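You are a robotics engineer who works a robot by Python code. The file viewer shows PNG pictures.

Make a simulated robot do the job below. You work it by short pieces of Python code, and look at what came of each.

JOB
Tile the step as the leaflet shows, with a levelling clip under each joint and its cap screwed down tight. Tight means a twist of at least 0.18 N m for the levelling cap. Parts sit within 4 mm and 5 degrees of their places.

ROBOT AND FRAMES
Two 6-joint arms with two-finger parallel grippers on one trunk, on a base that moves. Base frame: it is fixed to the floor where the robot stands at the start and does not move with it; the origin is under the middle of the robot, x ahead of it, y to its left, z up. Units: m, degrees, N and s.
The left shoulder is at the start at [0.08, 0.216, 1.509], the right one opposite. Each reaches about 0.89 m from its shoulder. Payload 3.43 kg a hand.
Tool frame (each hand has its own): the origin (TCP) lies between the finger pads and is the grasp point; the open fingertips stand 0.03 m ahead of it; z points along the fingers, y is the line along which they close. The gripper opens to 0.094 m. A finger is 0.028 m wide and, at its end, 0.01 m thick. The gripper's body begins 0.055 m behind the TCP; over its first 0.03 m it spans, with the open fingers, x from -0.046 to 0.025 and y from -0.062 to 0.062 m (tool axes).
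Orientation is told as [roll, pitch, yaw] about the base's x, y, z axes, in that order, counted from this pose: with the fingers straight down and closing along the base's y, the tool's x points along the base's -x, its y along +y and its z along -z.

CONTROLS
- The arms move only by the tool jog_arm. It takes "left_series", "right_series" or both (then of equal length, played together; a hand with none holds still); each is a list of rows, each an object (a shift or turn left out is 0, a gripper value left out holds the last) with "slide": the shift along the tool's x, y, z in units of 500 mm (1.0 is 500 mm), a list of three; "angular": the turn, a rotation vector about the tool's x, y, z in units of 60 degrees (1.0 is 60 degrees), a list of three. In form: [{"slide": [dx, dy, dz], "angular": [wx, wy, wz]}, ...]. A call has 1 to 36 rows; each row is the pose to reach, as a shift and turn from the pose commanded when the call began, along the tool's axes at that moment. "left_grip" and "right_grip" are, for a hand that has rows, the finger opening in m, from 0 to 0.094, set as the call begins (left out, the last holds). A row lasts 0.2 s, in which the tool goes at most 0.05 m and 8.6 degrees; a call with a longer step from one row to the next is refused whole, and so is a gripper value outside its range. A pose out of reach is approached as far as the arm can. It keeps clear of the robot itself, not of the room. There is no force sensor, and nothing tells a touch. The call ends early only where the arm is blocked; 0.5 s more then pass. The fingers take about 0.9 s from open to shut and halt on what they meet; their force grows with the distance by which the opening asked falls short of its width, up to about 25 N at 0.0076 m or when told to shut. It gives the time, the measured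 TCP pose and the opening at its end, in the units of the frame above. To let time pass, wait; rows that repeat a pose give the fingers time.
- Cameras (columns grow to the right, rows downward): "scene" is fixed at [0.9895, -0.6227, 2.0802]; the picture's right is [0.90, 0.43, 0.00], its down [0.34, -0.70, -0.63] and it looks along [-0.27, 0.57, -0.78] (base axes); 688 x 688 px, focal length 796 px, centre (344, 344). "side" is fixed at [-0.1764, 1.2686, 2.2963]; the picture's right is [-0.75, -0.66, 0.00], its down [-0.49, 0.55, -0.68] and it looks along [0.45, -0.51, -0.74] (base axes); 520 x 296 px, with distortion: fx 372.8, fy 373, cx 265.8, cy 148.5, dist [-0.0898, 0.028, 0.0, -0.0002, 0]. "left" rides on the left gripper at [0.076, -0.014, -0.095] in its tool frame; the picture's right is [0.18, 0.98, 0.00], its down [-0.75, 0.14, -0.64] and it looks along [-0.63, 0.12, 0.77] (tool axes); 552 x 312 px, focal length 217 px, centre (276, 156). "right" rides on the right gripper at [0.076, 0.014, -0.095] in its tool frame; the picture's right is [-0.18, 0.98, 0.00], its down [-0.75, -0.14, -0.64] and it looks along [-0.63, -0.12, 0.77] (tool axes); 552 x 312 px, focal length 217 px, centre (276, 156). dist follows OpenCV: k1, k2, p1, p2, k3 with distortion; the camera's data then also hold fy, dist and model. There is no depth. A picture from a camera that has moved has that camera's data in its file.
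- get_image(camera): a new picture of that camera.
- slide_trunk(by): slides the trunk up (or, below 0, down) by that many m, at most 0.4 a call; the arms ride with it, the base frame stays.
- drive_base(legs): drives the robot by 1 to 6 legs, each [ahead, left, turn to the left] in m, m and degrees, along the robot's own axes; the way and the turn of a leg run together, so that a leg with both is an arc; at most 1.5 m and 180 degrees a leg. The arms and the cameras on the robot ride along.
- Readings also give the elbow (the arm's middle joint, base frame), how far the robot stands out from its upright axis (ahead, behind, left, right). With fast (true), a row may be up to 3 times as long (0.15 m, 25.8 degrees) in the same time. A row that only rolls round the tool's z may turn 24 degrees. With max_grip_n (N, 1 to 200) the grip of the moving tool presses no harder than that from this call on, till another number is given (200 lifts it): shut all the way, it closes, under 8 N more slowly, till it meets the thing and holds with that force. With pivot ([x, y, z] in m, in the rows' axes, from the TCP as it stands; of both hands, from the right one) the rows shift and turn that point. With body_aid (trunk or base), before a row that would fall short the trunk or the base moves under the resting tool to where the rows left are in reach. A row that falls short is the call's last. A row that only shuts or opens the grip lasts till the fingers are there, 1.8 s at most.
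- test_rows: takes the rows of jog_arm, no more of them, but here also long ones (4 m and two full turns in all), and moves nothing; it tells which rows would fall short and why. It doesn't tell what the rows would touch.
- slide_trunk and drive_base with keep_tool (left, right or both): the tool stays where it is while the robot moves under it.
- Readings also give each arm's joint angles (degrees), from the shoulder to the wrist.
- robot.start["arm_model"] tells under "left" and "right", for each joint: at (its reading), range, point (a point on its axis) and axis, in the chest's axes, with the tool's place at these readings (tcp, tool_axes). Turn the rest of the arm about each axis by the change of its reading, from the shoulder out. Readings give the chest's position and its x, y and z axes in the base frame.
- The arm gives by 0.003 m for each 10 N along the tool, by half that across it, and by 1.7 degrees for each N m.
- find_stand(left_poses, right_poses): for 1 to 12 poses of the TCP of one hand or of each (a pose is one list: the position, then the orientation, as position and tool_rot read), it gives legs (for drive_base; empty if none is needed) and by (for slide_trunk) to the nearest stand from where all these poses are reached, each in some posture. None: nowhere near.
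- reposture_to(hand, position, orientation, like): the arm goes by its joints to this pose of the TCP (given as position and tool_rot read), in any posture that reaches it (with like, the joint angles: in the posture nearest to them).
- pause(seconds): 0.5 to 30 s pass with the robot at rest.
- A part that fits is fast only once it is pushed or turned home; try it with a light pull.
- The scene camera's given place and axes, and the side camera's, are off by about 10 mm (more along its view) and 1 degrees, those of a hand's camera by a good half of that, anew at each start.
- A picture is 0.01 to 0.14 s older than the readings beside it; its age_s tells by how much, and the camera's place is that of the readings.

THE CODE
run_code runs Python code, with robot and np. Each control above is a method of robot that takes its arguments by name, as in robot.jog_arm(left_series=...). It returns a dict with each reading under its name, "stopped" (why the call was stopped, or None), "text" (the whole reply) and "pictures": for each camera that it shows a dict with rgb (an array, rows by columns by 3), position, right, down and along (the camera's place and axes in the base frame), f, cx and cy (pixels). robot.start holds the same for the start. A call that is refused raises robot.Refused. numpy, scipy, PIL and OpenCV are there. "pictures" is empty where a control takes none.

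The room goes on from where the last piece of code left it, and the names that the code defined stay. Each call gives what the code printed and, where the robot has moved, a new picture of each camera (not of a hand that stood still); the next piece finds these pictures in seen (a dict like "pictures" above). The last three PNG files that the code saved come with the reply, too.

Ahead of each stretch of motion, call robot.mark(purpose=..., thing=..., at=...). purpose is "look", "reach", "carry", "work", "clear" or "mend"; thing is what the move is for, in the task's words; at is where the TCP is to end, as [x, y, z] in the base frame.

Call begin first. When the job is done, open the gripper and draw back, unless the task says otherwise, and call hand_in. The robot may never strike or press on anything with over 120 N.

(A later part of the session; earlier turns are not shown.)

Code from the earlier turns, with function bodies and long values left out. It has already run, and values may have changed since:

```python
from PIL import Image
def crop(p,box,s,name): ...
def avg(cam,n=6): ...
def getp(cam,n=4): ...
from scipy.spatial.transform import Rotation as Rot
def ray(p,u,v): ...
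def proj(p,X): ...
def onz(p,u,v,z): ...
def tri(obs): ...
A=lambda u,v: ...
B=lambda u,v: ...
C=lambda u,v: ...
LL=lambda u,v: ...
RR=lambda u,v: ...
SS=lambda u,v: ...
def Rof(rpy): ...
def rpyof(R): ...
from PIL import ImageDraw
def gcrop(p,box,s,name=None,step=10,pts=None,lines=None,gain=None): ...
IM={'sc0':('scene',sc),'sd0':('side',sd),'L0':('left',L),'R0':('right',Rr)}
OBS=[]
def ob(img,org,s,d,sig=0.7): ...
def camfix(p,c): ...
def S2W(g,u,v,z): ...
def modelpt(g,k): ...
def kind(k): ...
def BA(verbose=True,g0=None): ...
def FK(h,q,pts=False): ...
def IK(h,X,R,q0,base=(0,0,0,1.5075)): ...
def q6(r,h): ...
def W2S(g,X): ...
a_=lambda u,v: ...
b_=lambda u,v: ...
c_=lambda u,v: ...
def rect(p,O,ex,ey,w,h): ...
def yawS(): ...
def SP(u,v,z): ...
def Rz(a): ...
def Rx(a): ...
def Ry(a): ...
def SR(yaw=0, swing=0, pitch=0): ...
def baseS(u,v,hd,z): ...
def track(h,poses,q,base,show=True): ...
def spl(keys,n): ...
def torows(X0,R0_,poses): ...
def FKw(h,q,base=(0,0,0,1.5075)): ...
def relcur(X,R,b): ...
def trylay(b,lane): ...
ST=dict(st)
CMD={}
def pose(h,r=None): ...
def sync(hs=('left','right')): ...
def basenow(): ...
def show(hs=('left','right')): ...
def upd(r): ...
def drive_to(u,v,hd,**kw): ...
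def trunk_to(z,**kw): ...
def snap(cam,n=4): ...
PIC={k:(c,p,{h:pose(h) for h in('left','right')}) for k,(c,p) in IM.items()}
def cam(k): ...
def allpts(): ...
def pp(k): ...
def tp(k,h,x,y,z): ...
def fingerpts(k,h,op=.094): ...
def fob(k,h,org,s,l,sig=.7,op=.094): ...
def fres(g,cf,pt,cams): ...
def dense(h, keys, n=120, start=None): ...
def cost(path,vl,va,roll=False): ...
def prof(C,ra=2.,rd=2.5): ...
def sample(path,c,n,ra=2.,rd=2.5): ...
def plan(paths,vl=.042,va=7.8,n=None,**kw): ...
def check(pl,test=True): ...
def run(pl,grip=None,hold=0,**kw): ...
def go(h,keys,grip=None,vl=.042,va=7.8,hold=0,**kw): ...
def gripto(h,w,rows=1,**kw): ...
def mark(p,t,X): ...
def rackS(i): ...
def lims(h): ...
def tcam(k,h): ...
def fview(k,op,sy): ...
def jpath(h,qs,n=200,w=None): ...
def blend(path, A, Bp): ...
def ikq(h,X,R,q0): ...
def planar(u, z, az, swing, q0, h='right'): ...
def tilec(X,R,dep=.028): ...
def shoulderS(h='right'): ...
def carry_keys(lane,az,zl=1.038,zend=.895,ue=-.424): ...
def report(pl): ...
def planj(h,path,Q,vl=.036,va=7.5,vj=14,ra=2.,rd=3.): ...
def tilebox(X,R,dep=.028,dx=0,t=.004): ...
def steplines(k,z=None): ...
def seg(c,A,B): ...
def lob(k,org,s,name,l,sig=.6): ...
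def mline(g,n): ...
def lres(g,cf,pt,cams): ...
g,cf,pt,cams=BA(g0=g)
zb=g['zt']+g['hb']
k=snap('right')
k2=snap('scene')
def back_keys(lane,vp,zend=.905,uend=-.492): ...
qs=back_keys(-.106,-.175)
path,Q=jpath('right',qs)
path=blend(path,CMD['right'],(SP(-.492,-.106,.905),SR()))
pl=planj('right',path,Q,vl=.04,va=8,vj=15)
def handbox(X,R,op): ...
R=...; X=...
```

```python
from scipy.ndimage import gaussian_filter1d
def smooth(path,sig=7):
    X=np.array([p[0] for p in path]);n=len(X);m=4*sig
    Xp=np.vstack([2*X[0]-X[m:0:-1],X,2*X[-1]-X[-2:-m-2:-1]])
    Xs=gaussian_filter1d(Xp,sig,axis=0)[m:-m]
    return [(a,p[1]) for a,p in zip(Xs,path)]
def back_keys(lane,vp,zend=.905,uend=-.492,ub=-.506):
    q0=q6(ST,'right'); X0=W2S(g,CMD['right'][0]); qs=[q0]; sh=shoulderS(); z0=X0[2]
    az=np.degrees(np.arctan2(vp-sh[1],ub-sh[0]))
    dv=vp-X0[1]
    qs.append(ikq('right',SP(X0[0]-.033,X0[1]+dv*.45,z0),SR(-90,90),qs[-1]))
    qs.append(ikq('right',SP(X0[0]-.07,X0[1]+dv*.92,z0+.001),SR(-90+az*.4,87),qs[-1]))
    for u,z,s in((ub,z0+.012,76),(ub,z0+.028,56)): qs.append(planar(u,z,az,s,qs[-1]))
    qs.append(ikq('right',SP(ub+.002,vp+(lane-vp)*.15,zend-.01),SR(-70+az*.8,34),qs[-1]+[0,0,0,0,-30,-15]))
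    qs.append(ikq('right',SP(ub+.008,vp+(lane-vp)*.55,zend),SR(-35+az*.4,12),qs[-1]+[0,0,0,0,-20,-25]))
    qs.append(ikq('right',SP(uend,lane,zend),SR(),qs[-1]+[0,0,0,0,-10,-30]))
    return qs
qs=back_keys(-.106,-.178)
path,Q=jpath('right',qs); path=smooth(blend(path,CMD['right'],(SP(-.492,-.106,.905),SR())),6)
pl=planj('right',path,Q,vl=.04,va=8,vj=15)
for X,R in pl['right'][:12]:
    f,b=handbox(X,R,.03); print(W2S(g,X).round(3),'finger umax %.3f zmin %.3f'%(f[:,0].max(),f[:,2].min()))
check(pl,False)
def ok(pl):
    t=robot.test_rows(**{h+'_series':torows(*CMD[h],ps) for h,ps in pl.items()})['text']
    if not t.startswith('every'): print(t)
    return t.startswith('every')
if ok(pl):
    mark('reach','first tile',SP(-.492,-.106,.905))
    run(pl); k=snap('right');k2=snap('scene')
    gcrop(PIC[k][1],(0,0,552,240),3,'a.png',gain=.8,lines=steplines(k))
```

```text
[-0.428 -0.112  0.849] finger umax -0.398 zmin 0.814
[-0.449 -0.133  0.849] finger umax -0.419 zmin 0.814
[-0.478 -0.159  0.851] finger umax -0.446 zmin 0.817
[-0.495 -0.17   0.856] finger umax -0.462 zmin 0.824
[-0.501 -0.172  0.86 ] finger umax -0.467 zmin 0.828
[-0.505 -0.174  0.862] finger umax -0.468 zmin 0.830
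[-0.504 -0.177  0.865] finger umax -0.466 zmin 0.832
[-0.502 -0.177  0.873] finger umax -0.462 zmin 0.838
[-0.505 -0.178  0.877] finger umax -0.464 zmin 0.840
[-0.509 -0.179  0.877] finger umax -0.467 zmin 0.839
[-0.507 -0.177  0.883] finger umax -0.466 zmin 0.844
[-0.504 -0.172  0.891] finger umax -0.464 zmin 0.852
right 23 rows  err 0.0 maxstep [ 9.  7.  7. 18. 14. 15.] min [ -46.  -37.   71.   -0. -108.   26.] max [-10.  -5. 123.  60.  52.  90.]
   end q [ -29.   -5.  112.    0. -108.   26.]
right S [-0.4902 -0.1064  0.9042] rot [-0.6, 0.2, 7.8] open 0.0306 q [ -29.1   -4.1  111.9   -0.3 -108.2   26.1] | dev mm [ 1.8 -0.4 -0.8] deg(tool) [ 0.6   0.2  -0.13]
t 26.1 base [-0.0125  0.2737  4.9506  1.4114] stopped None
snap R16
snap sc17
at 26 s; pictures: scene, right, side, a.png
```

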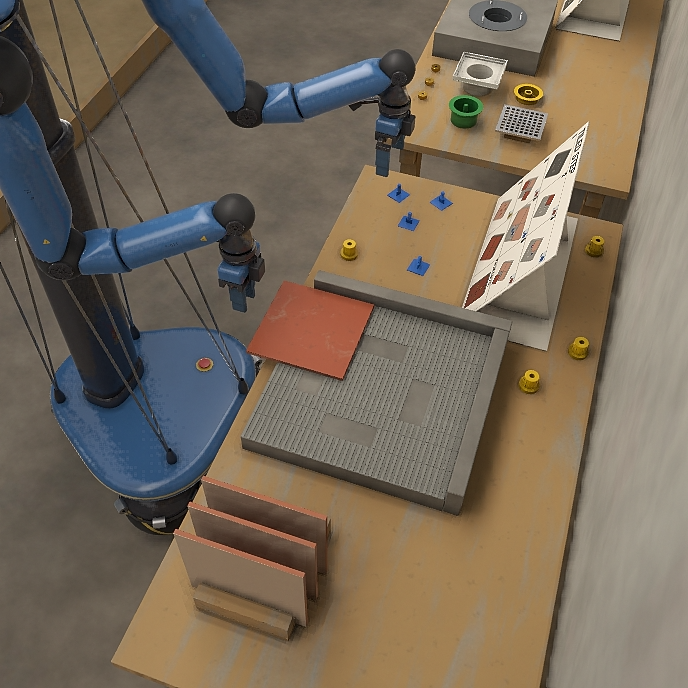

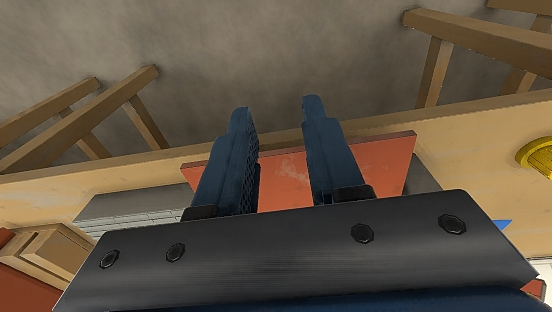

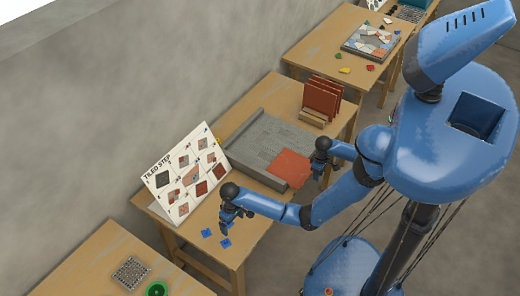

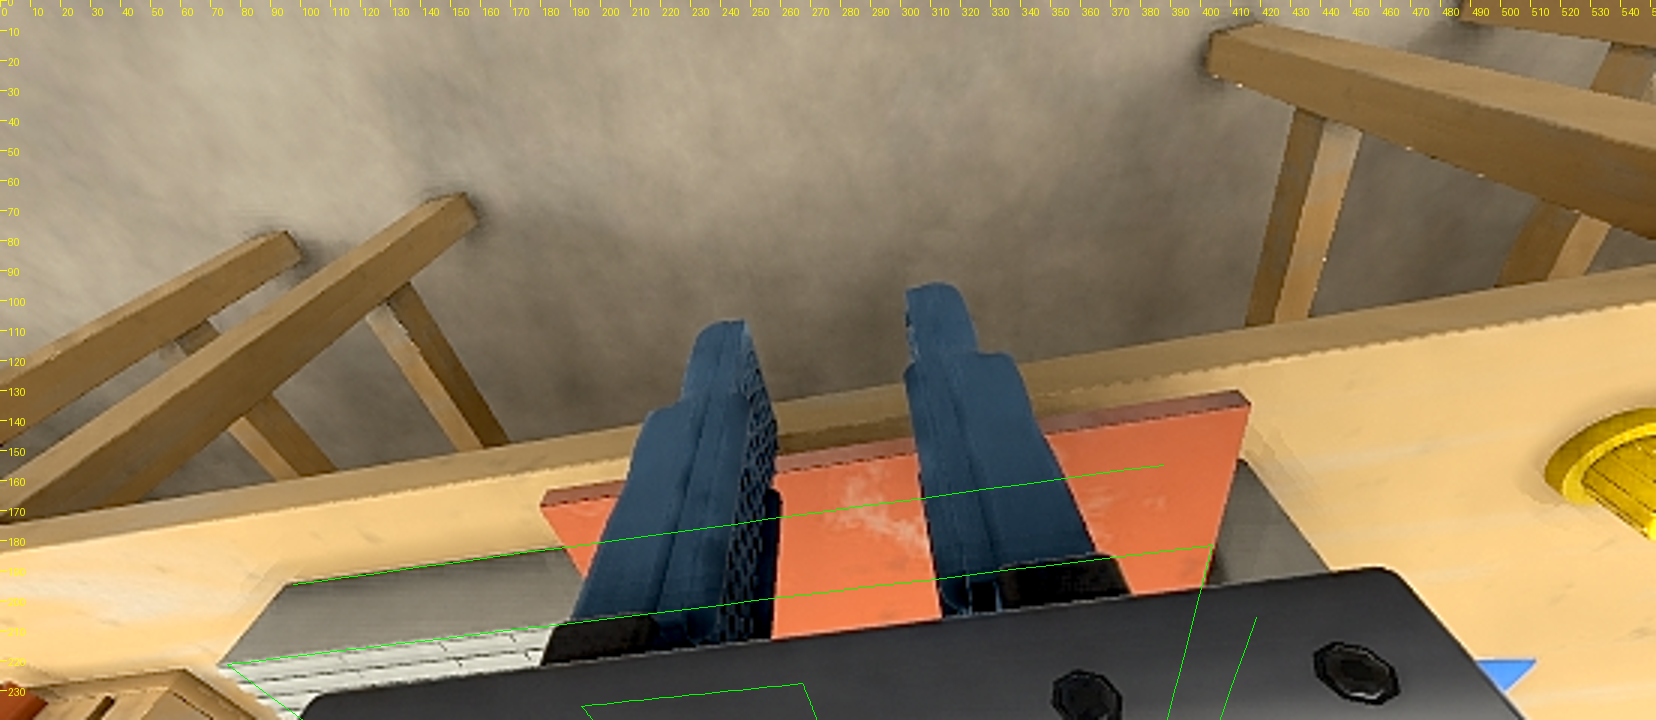

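```python
c=cam('R16');ZT=.8532
a=W2S(g,onz(c,1250/3,405/3,ZT));b=W2S(g,onz(c,540/3,506/3,ZT));print(a,b,np.linalg.norm(a-b),np.degrees(np.arctan2(b[0]-a[0],a[1]-b[1])))
for q in[(1205,70),(1212,32),(1262,22),(425,200),(465,192),(480,228),(1465,22)]: print('leg',W2S(g,onz(c,q[0]/3,q[1]/3,0)))
def tcp_cam(k,h):
    p=PIC[k][1];X,R=PIC[k][2][h]; off=np.array([.0757,.0150 if h=='right' else -.0147,-.0957])
    return W2S(g,p['position']-R@off)
print(tcp_cam('R16','right'),tcp_cam('R14','right'),tcp_cam('R12','right'))
def ortho(k,ur,vr,z,res=.0005,c=None):
    c=c or cam(k); w=int(round((vr[1]-vr[0])/res));h=int(round((ur[1]-ur[0])/res))
    O=SP(ur[1],vr[1],z); return rect(c,O,SP(ur[1],vr[0],z)-O,SP(ur[0],vr[1],z)-O,w,h)
def oshow(k,ur,vr,z,name=None,res=.0005,lines=(),step=.02,gain=None,c=None):
    a=ortho(k,ur,vr,z,res,c)
    if gain:
        b=a.astype(float); lo,hi=np.percentile(b,[1,99.5]); a=(np.clip((b-lo)/(hi-lo),0,1)**gain*255).astype(np.uint8)
    im=Image.fromarray(a);d=ImageDraw.Draw(im)
    f=lambda u,v:((vr[1]-v)/res,(ur[1]-u)/res)
    for v in np.arange(np.ceil(vr[0]/step)*step,vr[1],step):
        x=f(0,v)[0]; d.line([(x,0),(x,8)],fill=(255,255,0)); d.text((x+2,8),'%.0f'%(v*1000),fill=(255,255,0))
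    for u in np.arange(np.ceil(ur[0]/step)*step,ur[1],step):
        y=f(u,0)[1]; d.line([(0,y),(8,y)],fill=(255,255,0)); d.text((10,y-5),'%.0f'%(u*1000),fill=(255,255,0))
    for l in lines: d.line([f(*p[:2]) for p in l],fill=(0,255,0))
    if name: im.save(name)
    return im
def box(u0,u1,v0,v1): return [(u0,v0),(u0,v1),(u1,v1),(u1,v0),(u0,v0)]
oshow('sc17',(-.47,-.22),(-.23,.04),ZT,'a.png',res=.0003,lines=[box(-.448,-.248,-.205,-.005)])
```

```text
[-0.4461 -0.0046  0.8532] [-0.4473 -0.2069  0.8532] 0.20228093094402325 -0.3314416619595063
leg [-0.3284  0.3564  0.    ]
leg [-0.3706  0.3581  0.    ]
leg [-0.3696  0.418   0.    ]
leg [-0.3754 -0.7528  0.    ]
leg [-0.3745 -0.6877  0.    ]
leg [-0.3217 -0.6939  0.    ]
leg [-0.3205  0.6679  0.    ]
[-0.4901 -0.1067  0.9054] [-0.4182 -0.1046  0.8493] [-0.4182 -0.1035  0.8496]
at 26 s; pictures: a.png
```

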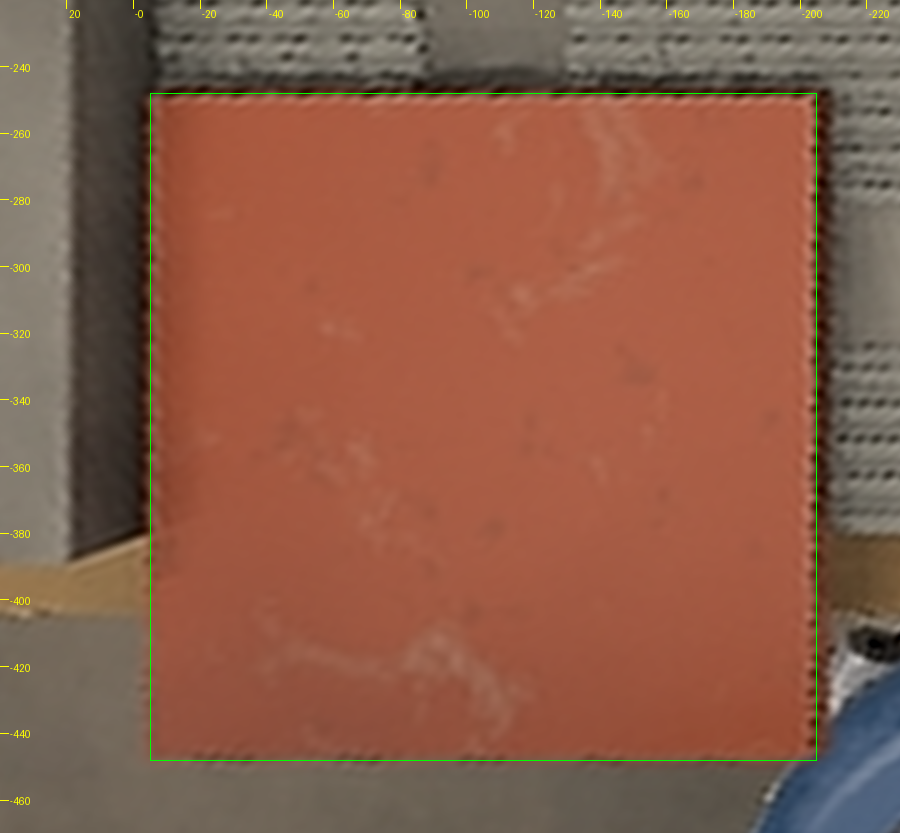

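```python
def bias(h,d): CMD[h]=(CMD[h][0]+Rz(yawS())@np.array(d)/1000,CMD[h][1])
bias('right',(1.4,-.1,-.5))
ZP=.8778
def vplan(h,keys,speeds,ra=1.5,rd=2.5,va=7.8,n=200):
    # keys with a speed (m per row) for the stretch that leads to each
    path=dense(h,keys,n); K=[CMD[h]]+list(keys)
    X=np.array([p[0] for p in path])
    d=[max(np.linalg.norm(b[0]-a[0])/.05,np.degrees(Rot.from_matrix(a[1].T@b[1]).magnitude())/8.6,1e-3) for a,b in zip(K,K[1:])]
    t=np.r_[0,np.cumsum(d)]; s=np.linspace(0,t[-1],n); sm=(s[1:]+s[:-1])/2
    sp=np.array(speeds)[np.clip(np.searchsorted(t,sm)-1,0,len(speeds)-1)]
    inv=gaussian_filter1d(1/sp,3,mode='nearest')
    ang=np.array([np.degrees(Rot.from_matrix(a[1].T@b[1]).magnitude()) for a,b in zip(path,path[1:])])
    c=np.r_[0,np.cumsum(np.maximum(np.maximum(np.linalg.norm(np.diff(X,axis=0),axis=1)*inv,ang/va),1e-7))]
    m=prof(c[-1],ra,rd)
    while True:
        o=sample(path,c,m,ra,rd)
        if np.diff(cost([path[0]]+o,.049,8.5)).max()<1: return {h:o}
        m+=1
keys=[(SP(-.478,-.105,ZP+.002),SR()),(SP(-.466,-.105,ZP),SR()),(SP(-.455,-.105,ZP),SR()),(SP(-.30,-.1025,ZP),SR()),(SP(-.228,-.0998,ZP),SR()),(SP(-.2125,-.0993,ZP),SR())]
pl=vplan('right',keys,[.012,.008,.008,.022,.022,.008])
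check(pl,False)
if ok(pl):
    mark('work','first tile',keys[-1][0])
    run(pl,{'right':.094}); k=snap('right');k2=snap('scene')
    oshow(k2,(-.26,.04),(-.26,.04),ZT,'a.png',res=.0003,lines=[box(-.2,0,-.2,0)])
    gcrop(PIC[k][1],(0,0,552,240),3,'b.png',gain=.8,lines=steplines(k))
```

```text
right 20 rows  err 0.0 maxstep [1. 5. 8. 0. 4. 1.] min [ -29.   -4.   33.    0. -107.   15.] max [-17.  45. 112.   0. -78.  26.]
   end q [-17.  45.  33.   0. -78.  15.]
right S [-0.2129 -0.0998  0.8771] rot [-0.3, 0.0, 7.7] open 0.094 q [-17.5  45.3  32.9  -0.4 -78.3  14.8] | dev mm [-0.4 -0.5 -0.7] deg(tool) [ 0.3  -0.   -0.03]
t 30.4 base [-0.0128  0.2715  4.9506  1.4117] stopped None
snap R18
snap sc19
at 30 s; pictures: scene, right, side, a.png, b.png
```

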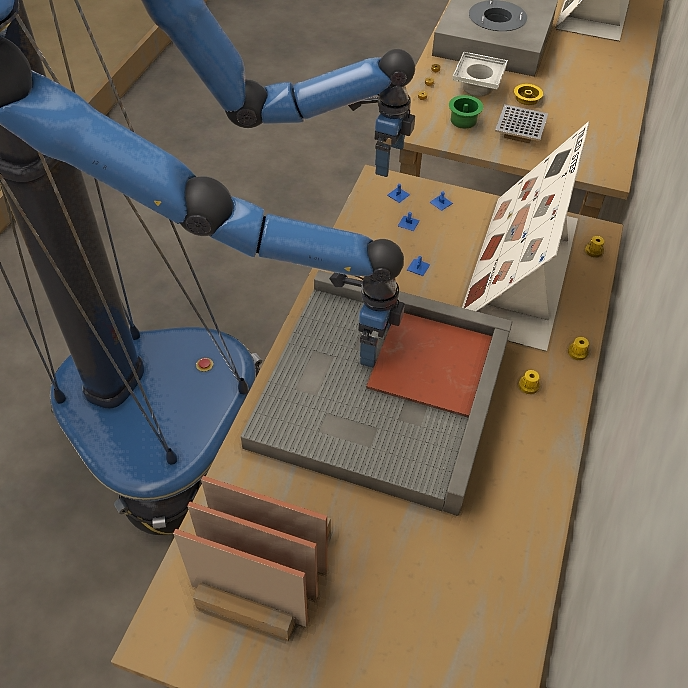

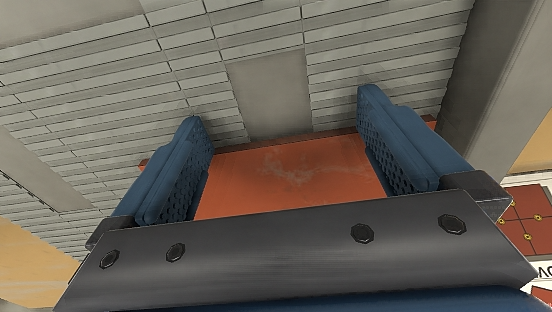

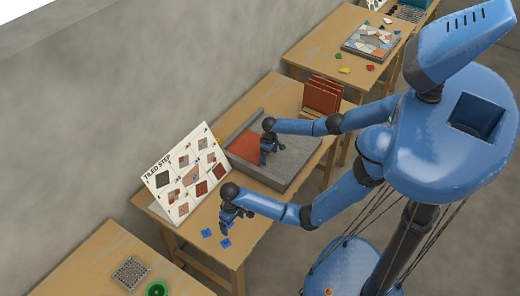

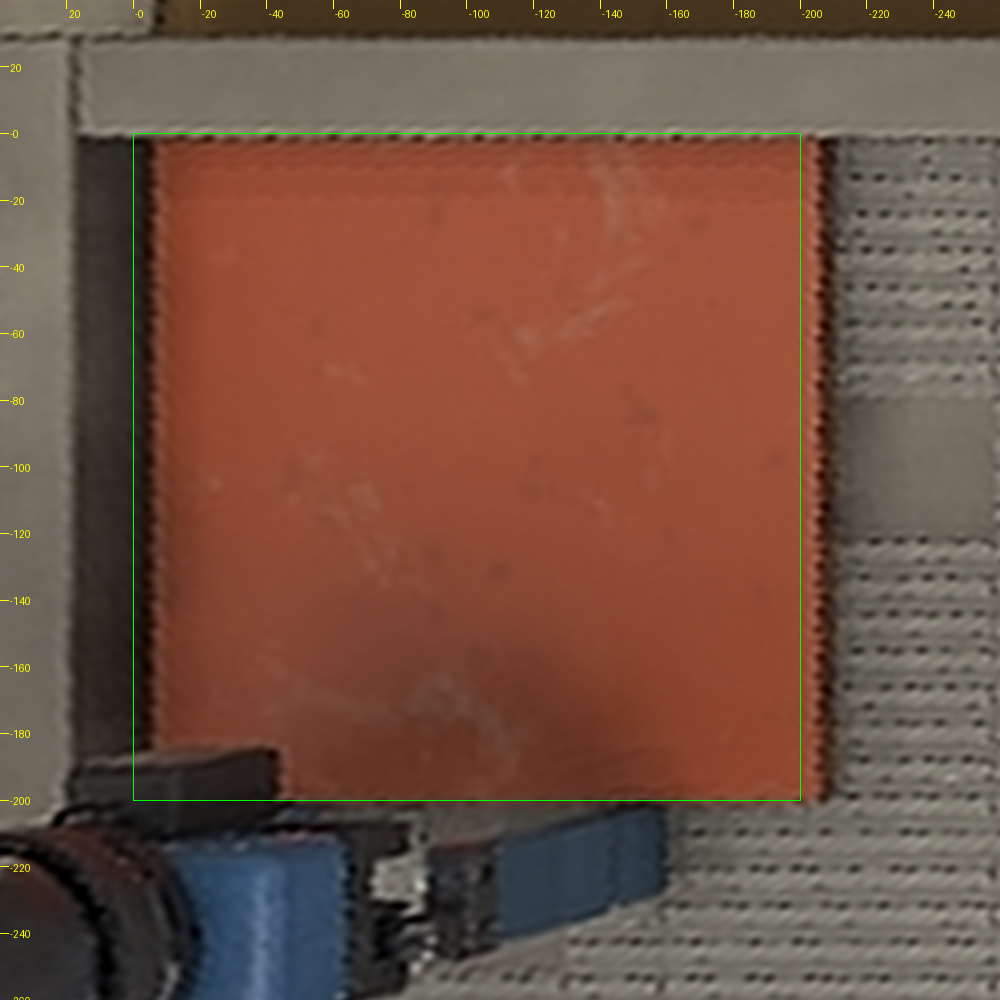

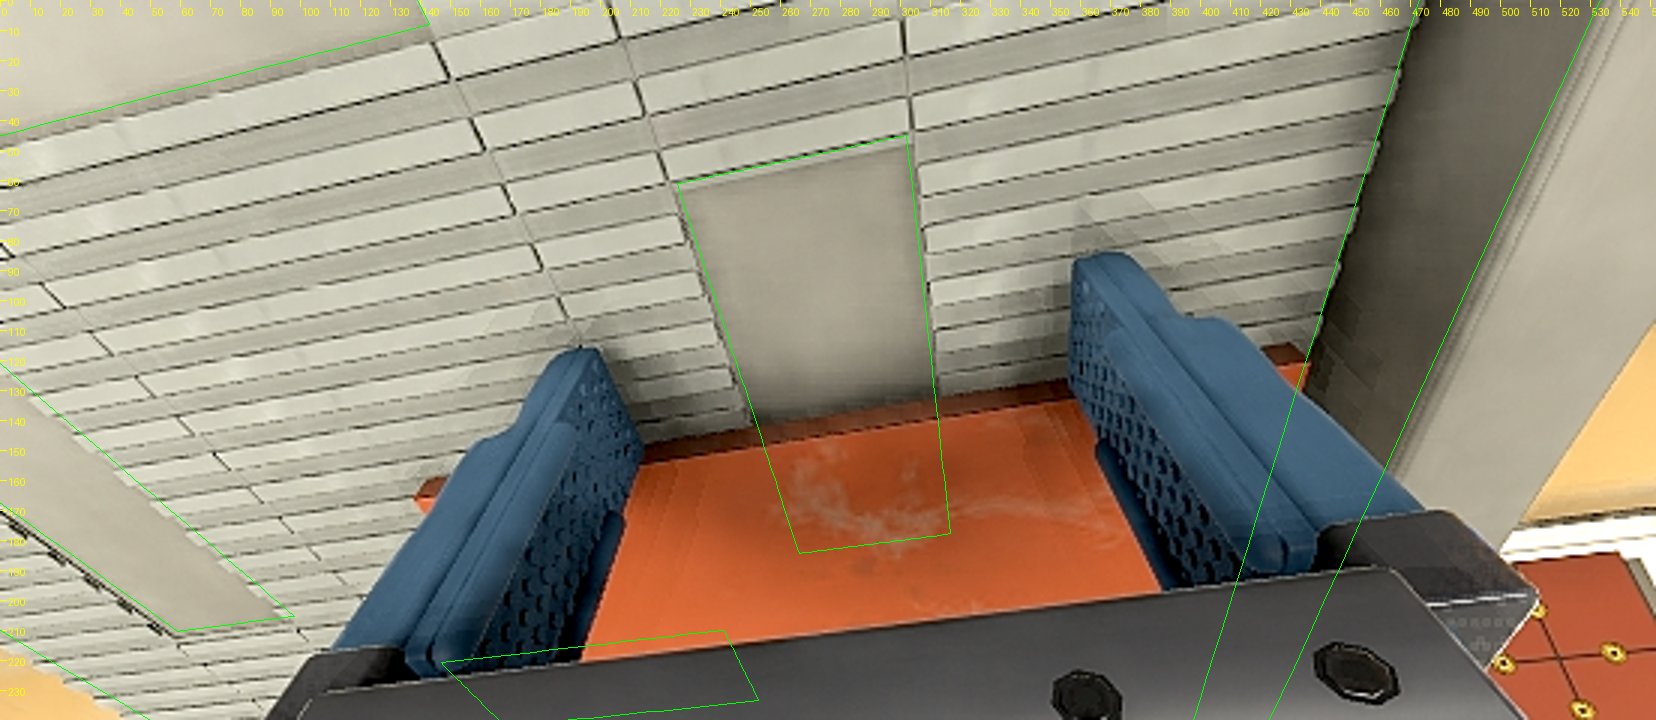

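```python
mark('reach','first tile',SP(-.1,-.275,ZP))
go('right',[(SP(-.221,-.1,ZP+.012),SR()),(SP(-.232,-.118,.915),SR())],vl=.03)
drive_to(-.70,-.13,-8); show()
kL=snap('left');kR=snap('right');kS=snap('scene')
oshow(kR,(-.26,.02),(-.32,-.1),ZT,'a.png',res=.0003,lines=[box(-.2,0,-.2,0)])
gcrop(PIC[kL][1],(0,0,552,240),3,'b.png',gain=.8,pts=pp(kL))
```

```text
right S [-0.231  -0.1196  0.9138] rot [-0.3, -0.3, 7.7] open 0.094 q [-16.1  36.3  56.3  -0.3 -92.5  13.3] | dev mm [ 1.  -1.6 -1.2] deg(tool) [ 0.3  -0.3  -0.03]
t 31.6 base [-0.0117  0.2735  4.9506  1.4115] stopped None
wanted [ 0.1496  0.1939 -0.3331] leg [ 0.158 -0.086] -5.283755281693033
left S [-0.1447  0.2096  0.9539] rot [0.0, 0.0, -0.5] open 0.0941 q [  25.    19.5   91.     0.  -110.6  -25. ] | dev mm [0. 0. 0.] deg(tool) [0. 0. 0.]
right S [-0.0929 -0.276   0.9135] rot [-0.4, -0.2, 2.4] open 0.094 q [-16.2  36.4  56.2  -0.3 -92.5  13.3] | dev mm [0. 0. 0.] deg(tool) [0. 0. 0.]
t 33.9 base [ 0.1482  0.1936 -0.4011  1.4114] stopped None
snap L20
snap R21
snap sc22
at 34 s; pictures: scene, right, left, side, a.png, b.png
```

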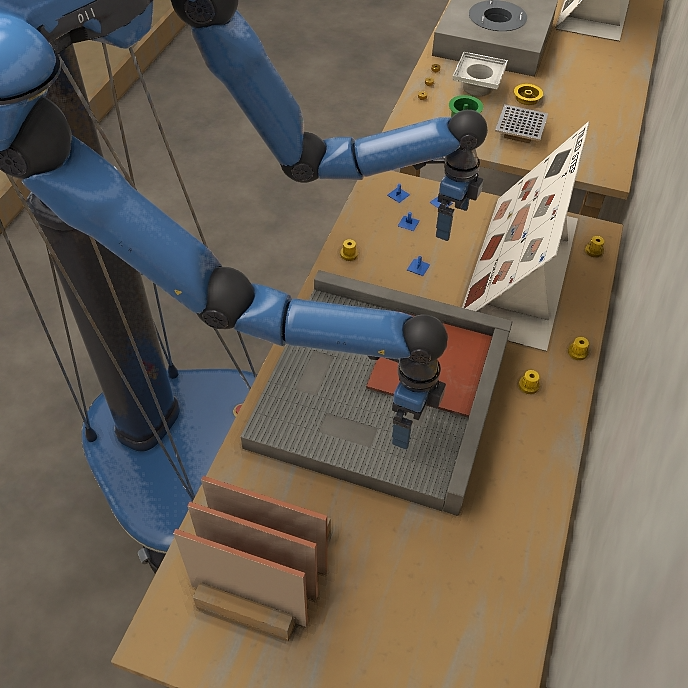

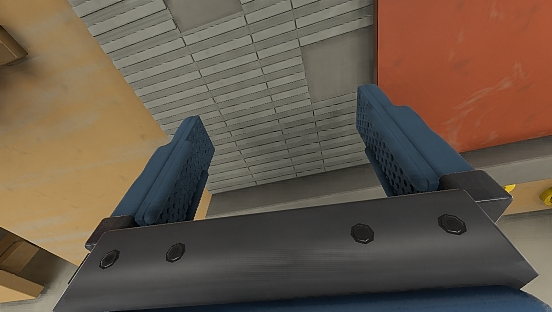

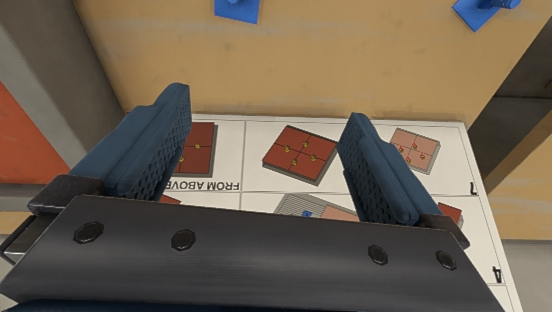

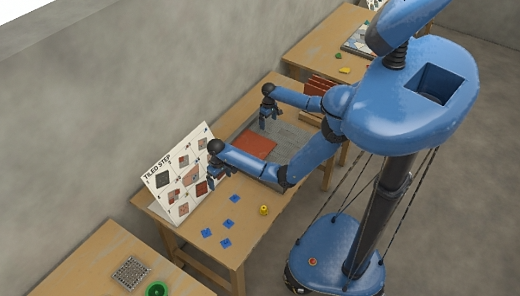

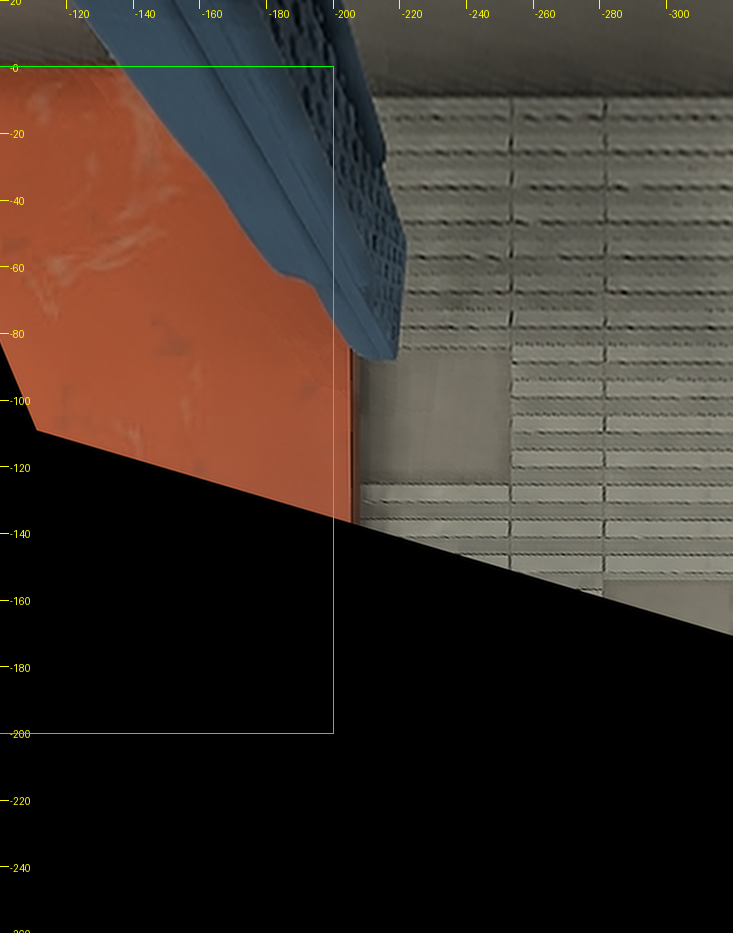

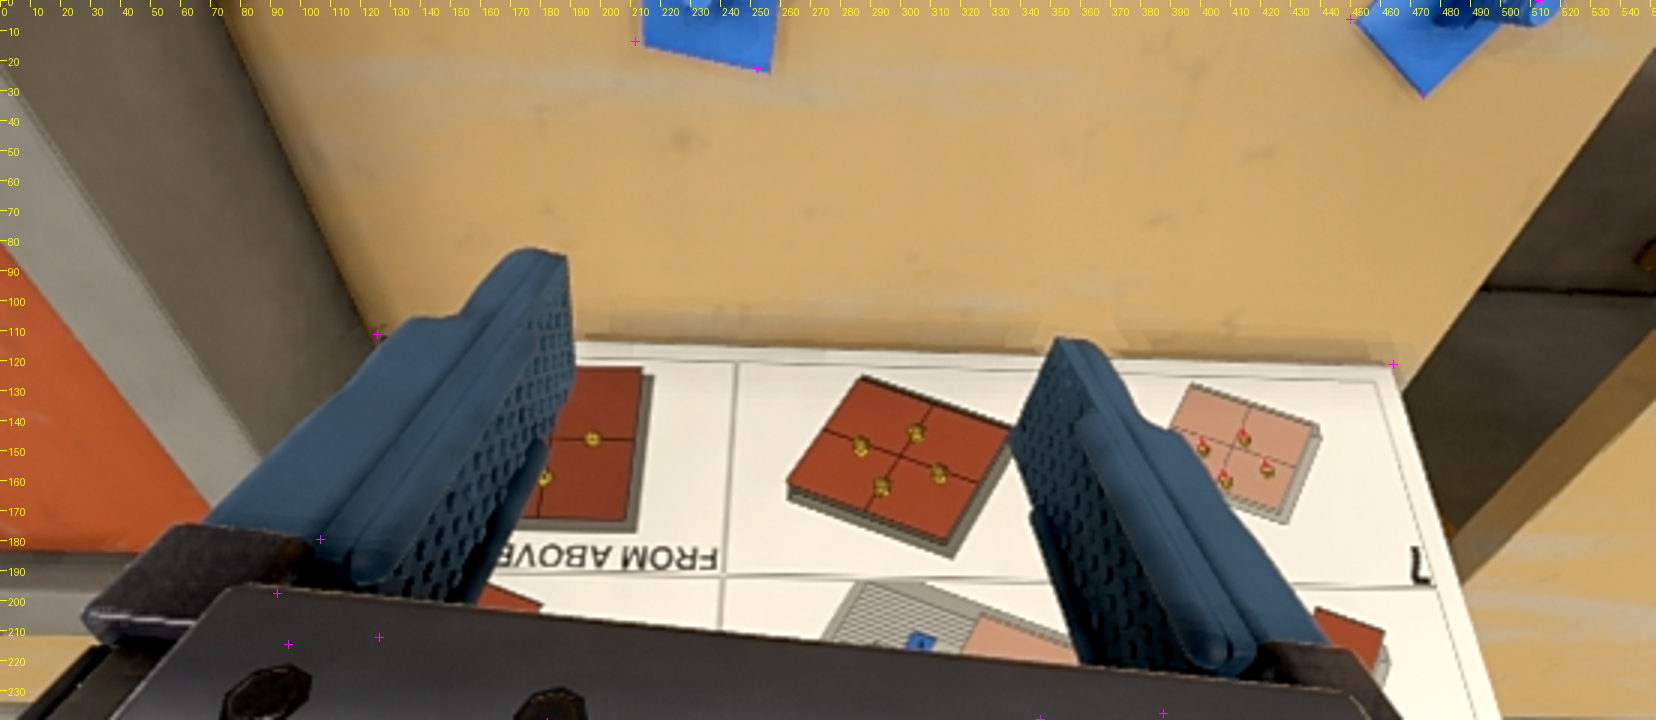

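```python
for k in('L20','R18','R21','R16','R12'): IM[k]=PIC[k][:2]
ob('L20',(0,0),3,{'t_c4a':(642,47),'t_c4d':(771,74),'t_c2a':(1354,20),'t_c2d':(1424,99),'leaf_bl':(1391,365)},.5)
ob('R18',(0,0),3,{'L_nr':(672,186),'L_nl':(914,135),'N_fl':(426,26),'R_fl':(172,636)},.9)
ob('R16',(0,0),3,{'S_nr_bot':(286,584),'S_nr_top':(217,666),'K_n_outbot':(1245,458),'t_c4b':(1476,661),'t_c4c':(1537,660)},.8); OBS[:]=[o for o in OBS if o[:2]!=('R16','t_c4b')]
lob('R12',(100,0),4,'front_bot',[(205,0),(350,320),(503,652)],.8)
ob('R21',(0,0),1,{'F_nr':(300.5,47),'F_fr':(312.5,102.5)},1.0)
g,cf,pt,cams=BA(g0=g)
def clipfit(i):
    P_={e:W2S(g,pt[f't_c{i}{e}']) for e in'abcd'}; c=np.mean(list(P_.values()),0)
    e1=(P_['a']-P_['b']+P_['d']-P_['c'])/2; e2=(P_['c']-P_['b']+P_['d']-P_['a'])/2
    print(i,c,'top',W2S(g,pt[f'c{i}t']),'b-a',np.linalg.norm(e1).round(4),np.degrees(np.arctan2(e1[1],e1[0])).round(1),'b-c',np.linalg.norm(e2).round(4),np.degrees(np.arctan2(e2[1],e2[0])).round(1))
for i in(1,2,3,4): clipfit(i)
gcrop(PIC['R2'][1],(455,130,520,180),16,'a.png',gain=.8)
oshow('R18',(-.29,-.19),(-.16,-.04),.844,'b.png',res=.00012,step=.01,gain=.8)
```

```text
rms 2.3163029520660663
{'x0': (0.8255, 0.001), 'y0': (0.416, 0.0008), 'yaw': (0.1332, 0.0015), 'zt': (0.8024, 0.0005), 'hb': (0.0426, 0.0004), 'hk': (0.0719, 0.0007), 'wk': (0.0287, 0.0005), 'su': (0.3816, 0.0009), 'sv': (0.3818, 0.0008), 'Nn': (-0.3257, 0.001), 'Nf': (-0.2826, 0.001), 'Nl': (-0.1524, 0.0007), 'Nr': (-0.2519, 0.0009), 'Fn': (-0.1217, 0.0009), 'Ff': (-0.0793, 0.001), 'Fl': (-0.1534, 0.0014), 'Fr': (-0.2525, 0.0008), 'Ln': (-0.2524, 0.0009), 'Lf': (-0.1515, 0.0011), 'Ll': (-0.0793, 0.0007), 'Lr': (-0.1223, 0.0007), 'Rn': (-0.2524, 0.0009), 'Rf': (-0.1529, 0.0009), 'Rl': (-0.2839, 0.0009), 'Rr': (-0.3259, 0.0008), 'rx':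 (0.5456, 0.0007), 'ry': (-0.1397, 0.0008), 'ryaw': (0.1313, 0.0032), 'T': (0.1987, 0.0007), 'pitch': (0.0461, 0.0003), 'rz': (0.0121, 0.0011), 'hcap': (0.0334, 0.0017), 'hclip': (0.0311, 0.0006), 'fw': (0.0137, 0.0001), 'fy': (0.0013, 0.0002), 'fz': (0.0282, 0.0007), 'ft': (0.0077, 0.0009), 'tf': (-0.4221, 0.001)}
scene [0.9153 3.5025 0.6072] [-0.3407  0.1906 -1.1196]
side [ 1.1055  1.5883 -4.2818] [ 0.1109  0.9335 -0.2809]
left [ 3.4391  0.9225 10.5853] [-0.3439  0.4143  0.6252]
right [-2.573   0.1485  6.8104] [ 0.1968 -0.3311  0.433 ]
  out ('sc0', 'N_fl') [1.2186 1.6736]
  out ('R4', 'R_nr') [2.0222 0.222 ]
  out ('R4', 'R_fl') [-1.4077 -1.2296]
  out ('R18', 'R_fl') [37.2638 -4.48  ]
1 [-0.3104  0.3937  0.8024] top [-0.3102  0.3939  0.8335] b-a 0.0397 -23.8 b-c 0.0399 66.2
2 [-0.2056  0.4023  0.8024] top [-0.2062  0.4019  0.8335] b-a 0.0391 -28.0 b-c 0.0401 60.7
3 [-0.2594  0.3066  0.8024] top [-0.2595  0.3069  0.8335] b-a 0.0398 -5.1 b-c 0.0397 85.2
4 [-0.1998  0.1777  0.8024] top [-0.2     0.1771  0.8335] b-a 0.04 -6.5 b-c 0.04 82.4
at 34 s; pictures: a.png, b.png
```

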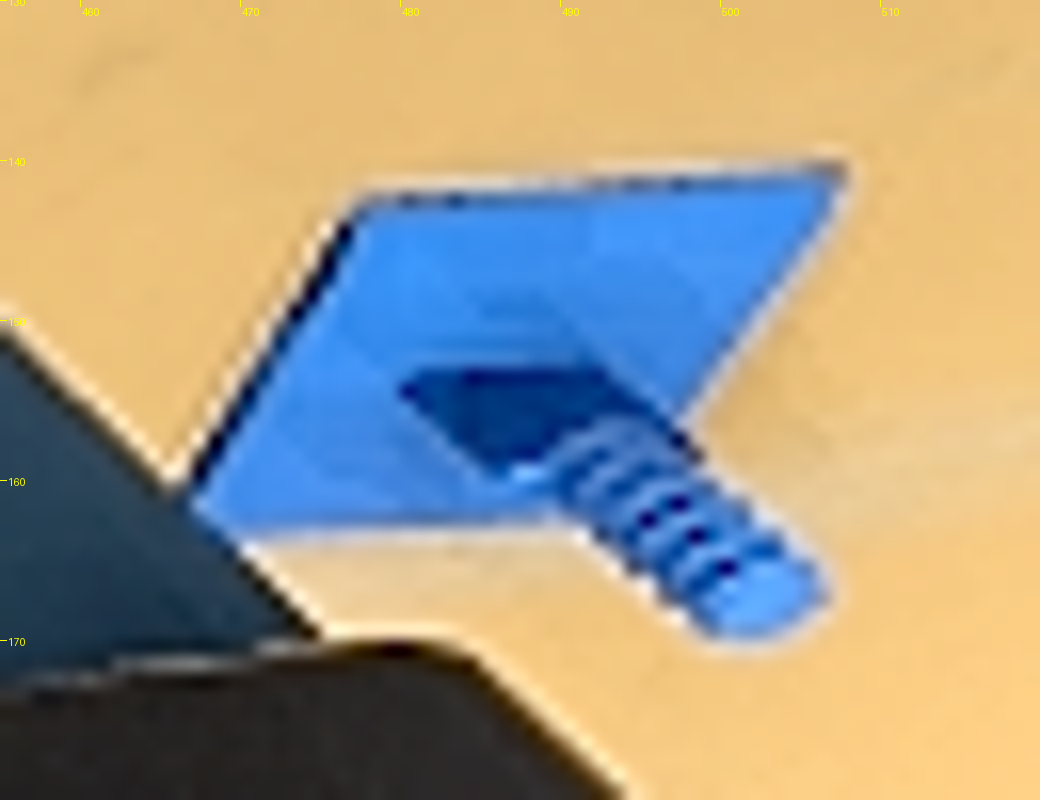

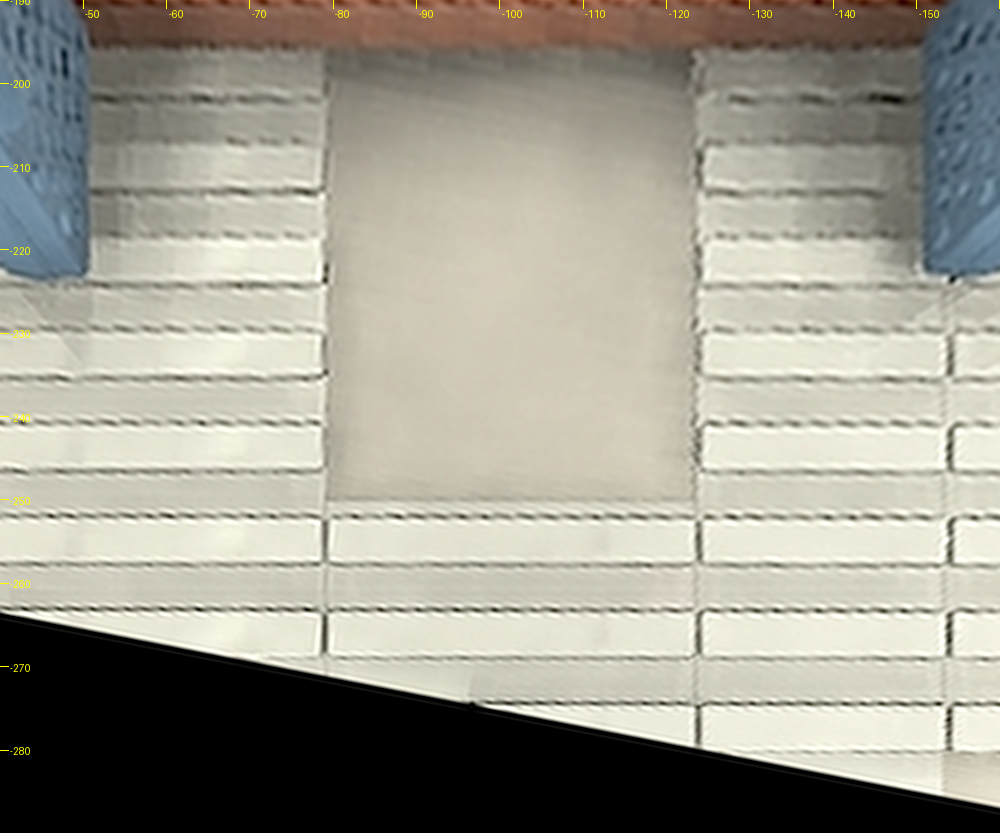

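```python
OBS[:]=[o for o in OBS if o[:2]!=('R18','R_fl')]
g,cf,pt,cams=BA(g0=g,verbose=False)
print(tcp_cam('R21','right'),tcp_cam('L20','left')); show()
def both(*pls):
    out={}; n=max(len(next(iter(p.values()))) for p in pls)
    for p in pls:
        for h,ps in p.items(): out[h]=list(ps)+[ps[-1]]*(n-len(ps))
    return out
pr=vplan('right',[(SP(-.1,-.274,ZP+.006),SR()),(SP(-.1,-.268,ZP+.0005),SR()),(SP(-.1,-.2545,ZP+.0005),SR())],[.02,.008,.005])
pll=plan({'left':dense('left',[(SP(-.195,.18,.915),SR(-7)),(SP(-.2,.1775,.885),SR(-7))])},n=len(pr['right']))
pl=both(pr,pll); check(pl,False)
if ok(pl):
    mark('work','first tile',pr['right'][-1][0])
    run(pl,{'left':.05}); kR=snap('right');kL=snap('left');kS=snap('scene')
    oshow(kS,(-.26,.04),(-.26,.04),ZT,'a.png',res=.0003,lines=[box(-.2,0,-.2,0)])
    gcrop(PIC[kL][1],(180,30,380,170),6,'b.png',gain=.8,pts=pp(kL))
    oshow(kR,(-.2,.02),(-.28,-.1),ZT,'c.png',res=.00025,lines=[box(-.2,0,-.2,0)])
```

```text
[-0.0926 -0.276   0.9142] [-0.146   0.2104  0.9547]
left S [-0.1446  0.2096  0.9539] rot [0.0, 0.0, -0.5] open 0.0941 q [  25.    19.5   91.     0.  -110.6  -25. ] | dev mm [0. 0. 0.] deg(tool) [0. 0. 0.]
right S [-0.0926 -0.2761  0.9135] rot [-0.4, -0.2, 2.4] open 0.094 q [-16.2  36.4  56.2  -0.3 -92.5  13.3] | dev mm [0. 0. 0.] deg(tool) [0. 0. 0.]
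t 33.9 base [ 0.1482  0.1936 -0.4011  1.4114] stopped None
right 8 rows  err 0.0 maxstep [1. 0. 2. 0. 2. 3.] min [-18.  36.  49.  -0. -91.   9.] max [-16.  37.  55.   0. -86.  13.]
   end q [-18.  37.  49.   0. -86.  10.]
left 8 rows  err 0.0 maxstep [1. 3. 2. 0. 3. 1.] min [  23.    8.   91.    0. -111.  -25.] max [  25.   19.   98.    0. -102.  -22.]
   end q [  23.    8.   94.    0. -102.  -22.]
right S [-0.1004 -0.2566  0.8793] rot [-0.2, 0.1, 7.6] open 0.0932 q [-18.2  36.6  49.4  -0.2 -86.2  10.2] | dev mm [-0.4 -2.1  1. ] deg(tool) [0.2  0.1  0.05]
left S [-0.1992  0.1766  0.8849] rot [0.2, 0.0, 0.7] open 0.05 q [  23.1    7.9   94.5   -0.1 -102.4  -22. ] | dev mm [ 0.8 -0.9 -0.1] deg(tool) [-0.2   0.   -0.05]
t 36.4 base [ 0.1491  0.1929 -0.4068  1.4128] stopped None
snap R23
snap L24
snap sc25
at 36 s; pictures: scene, right, left, side, a.png, b.png, c.png
```

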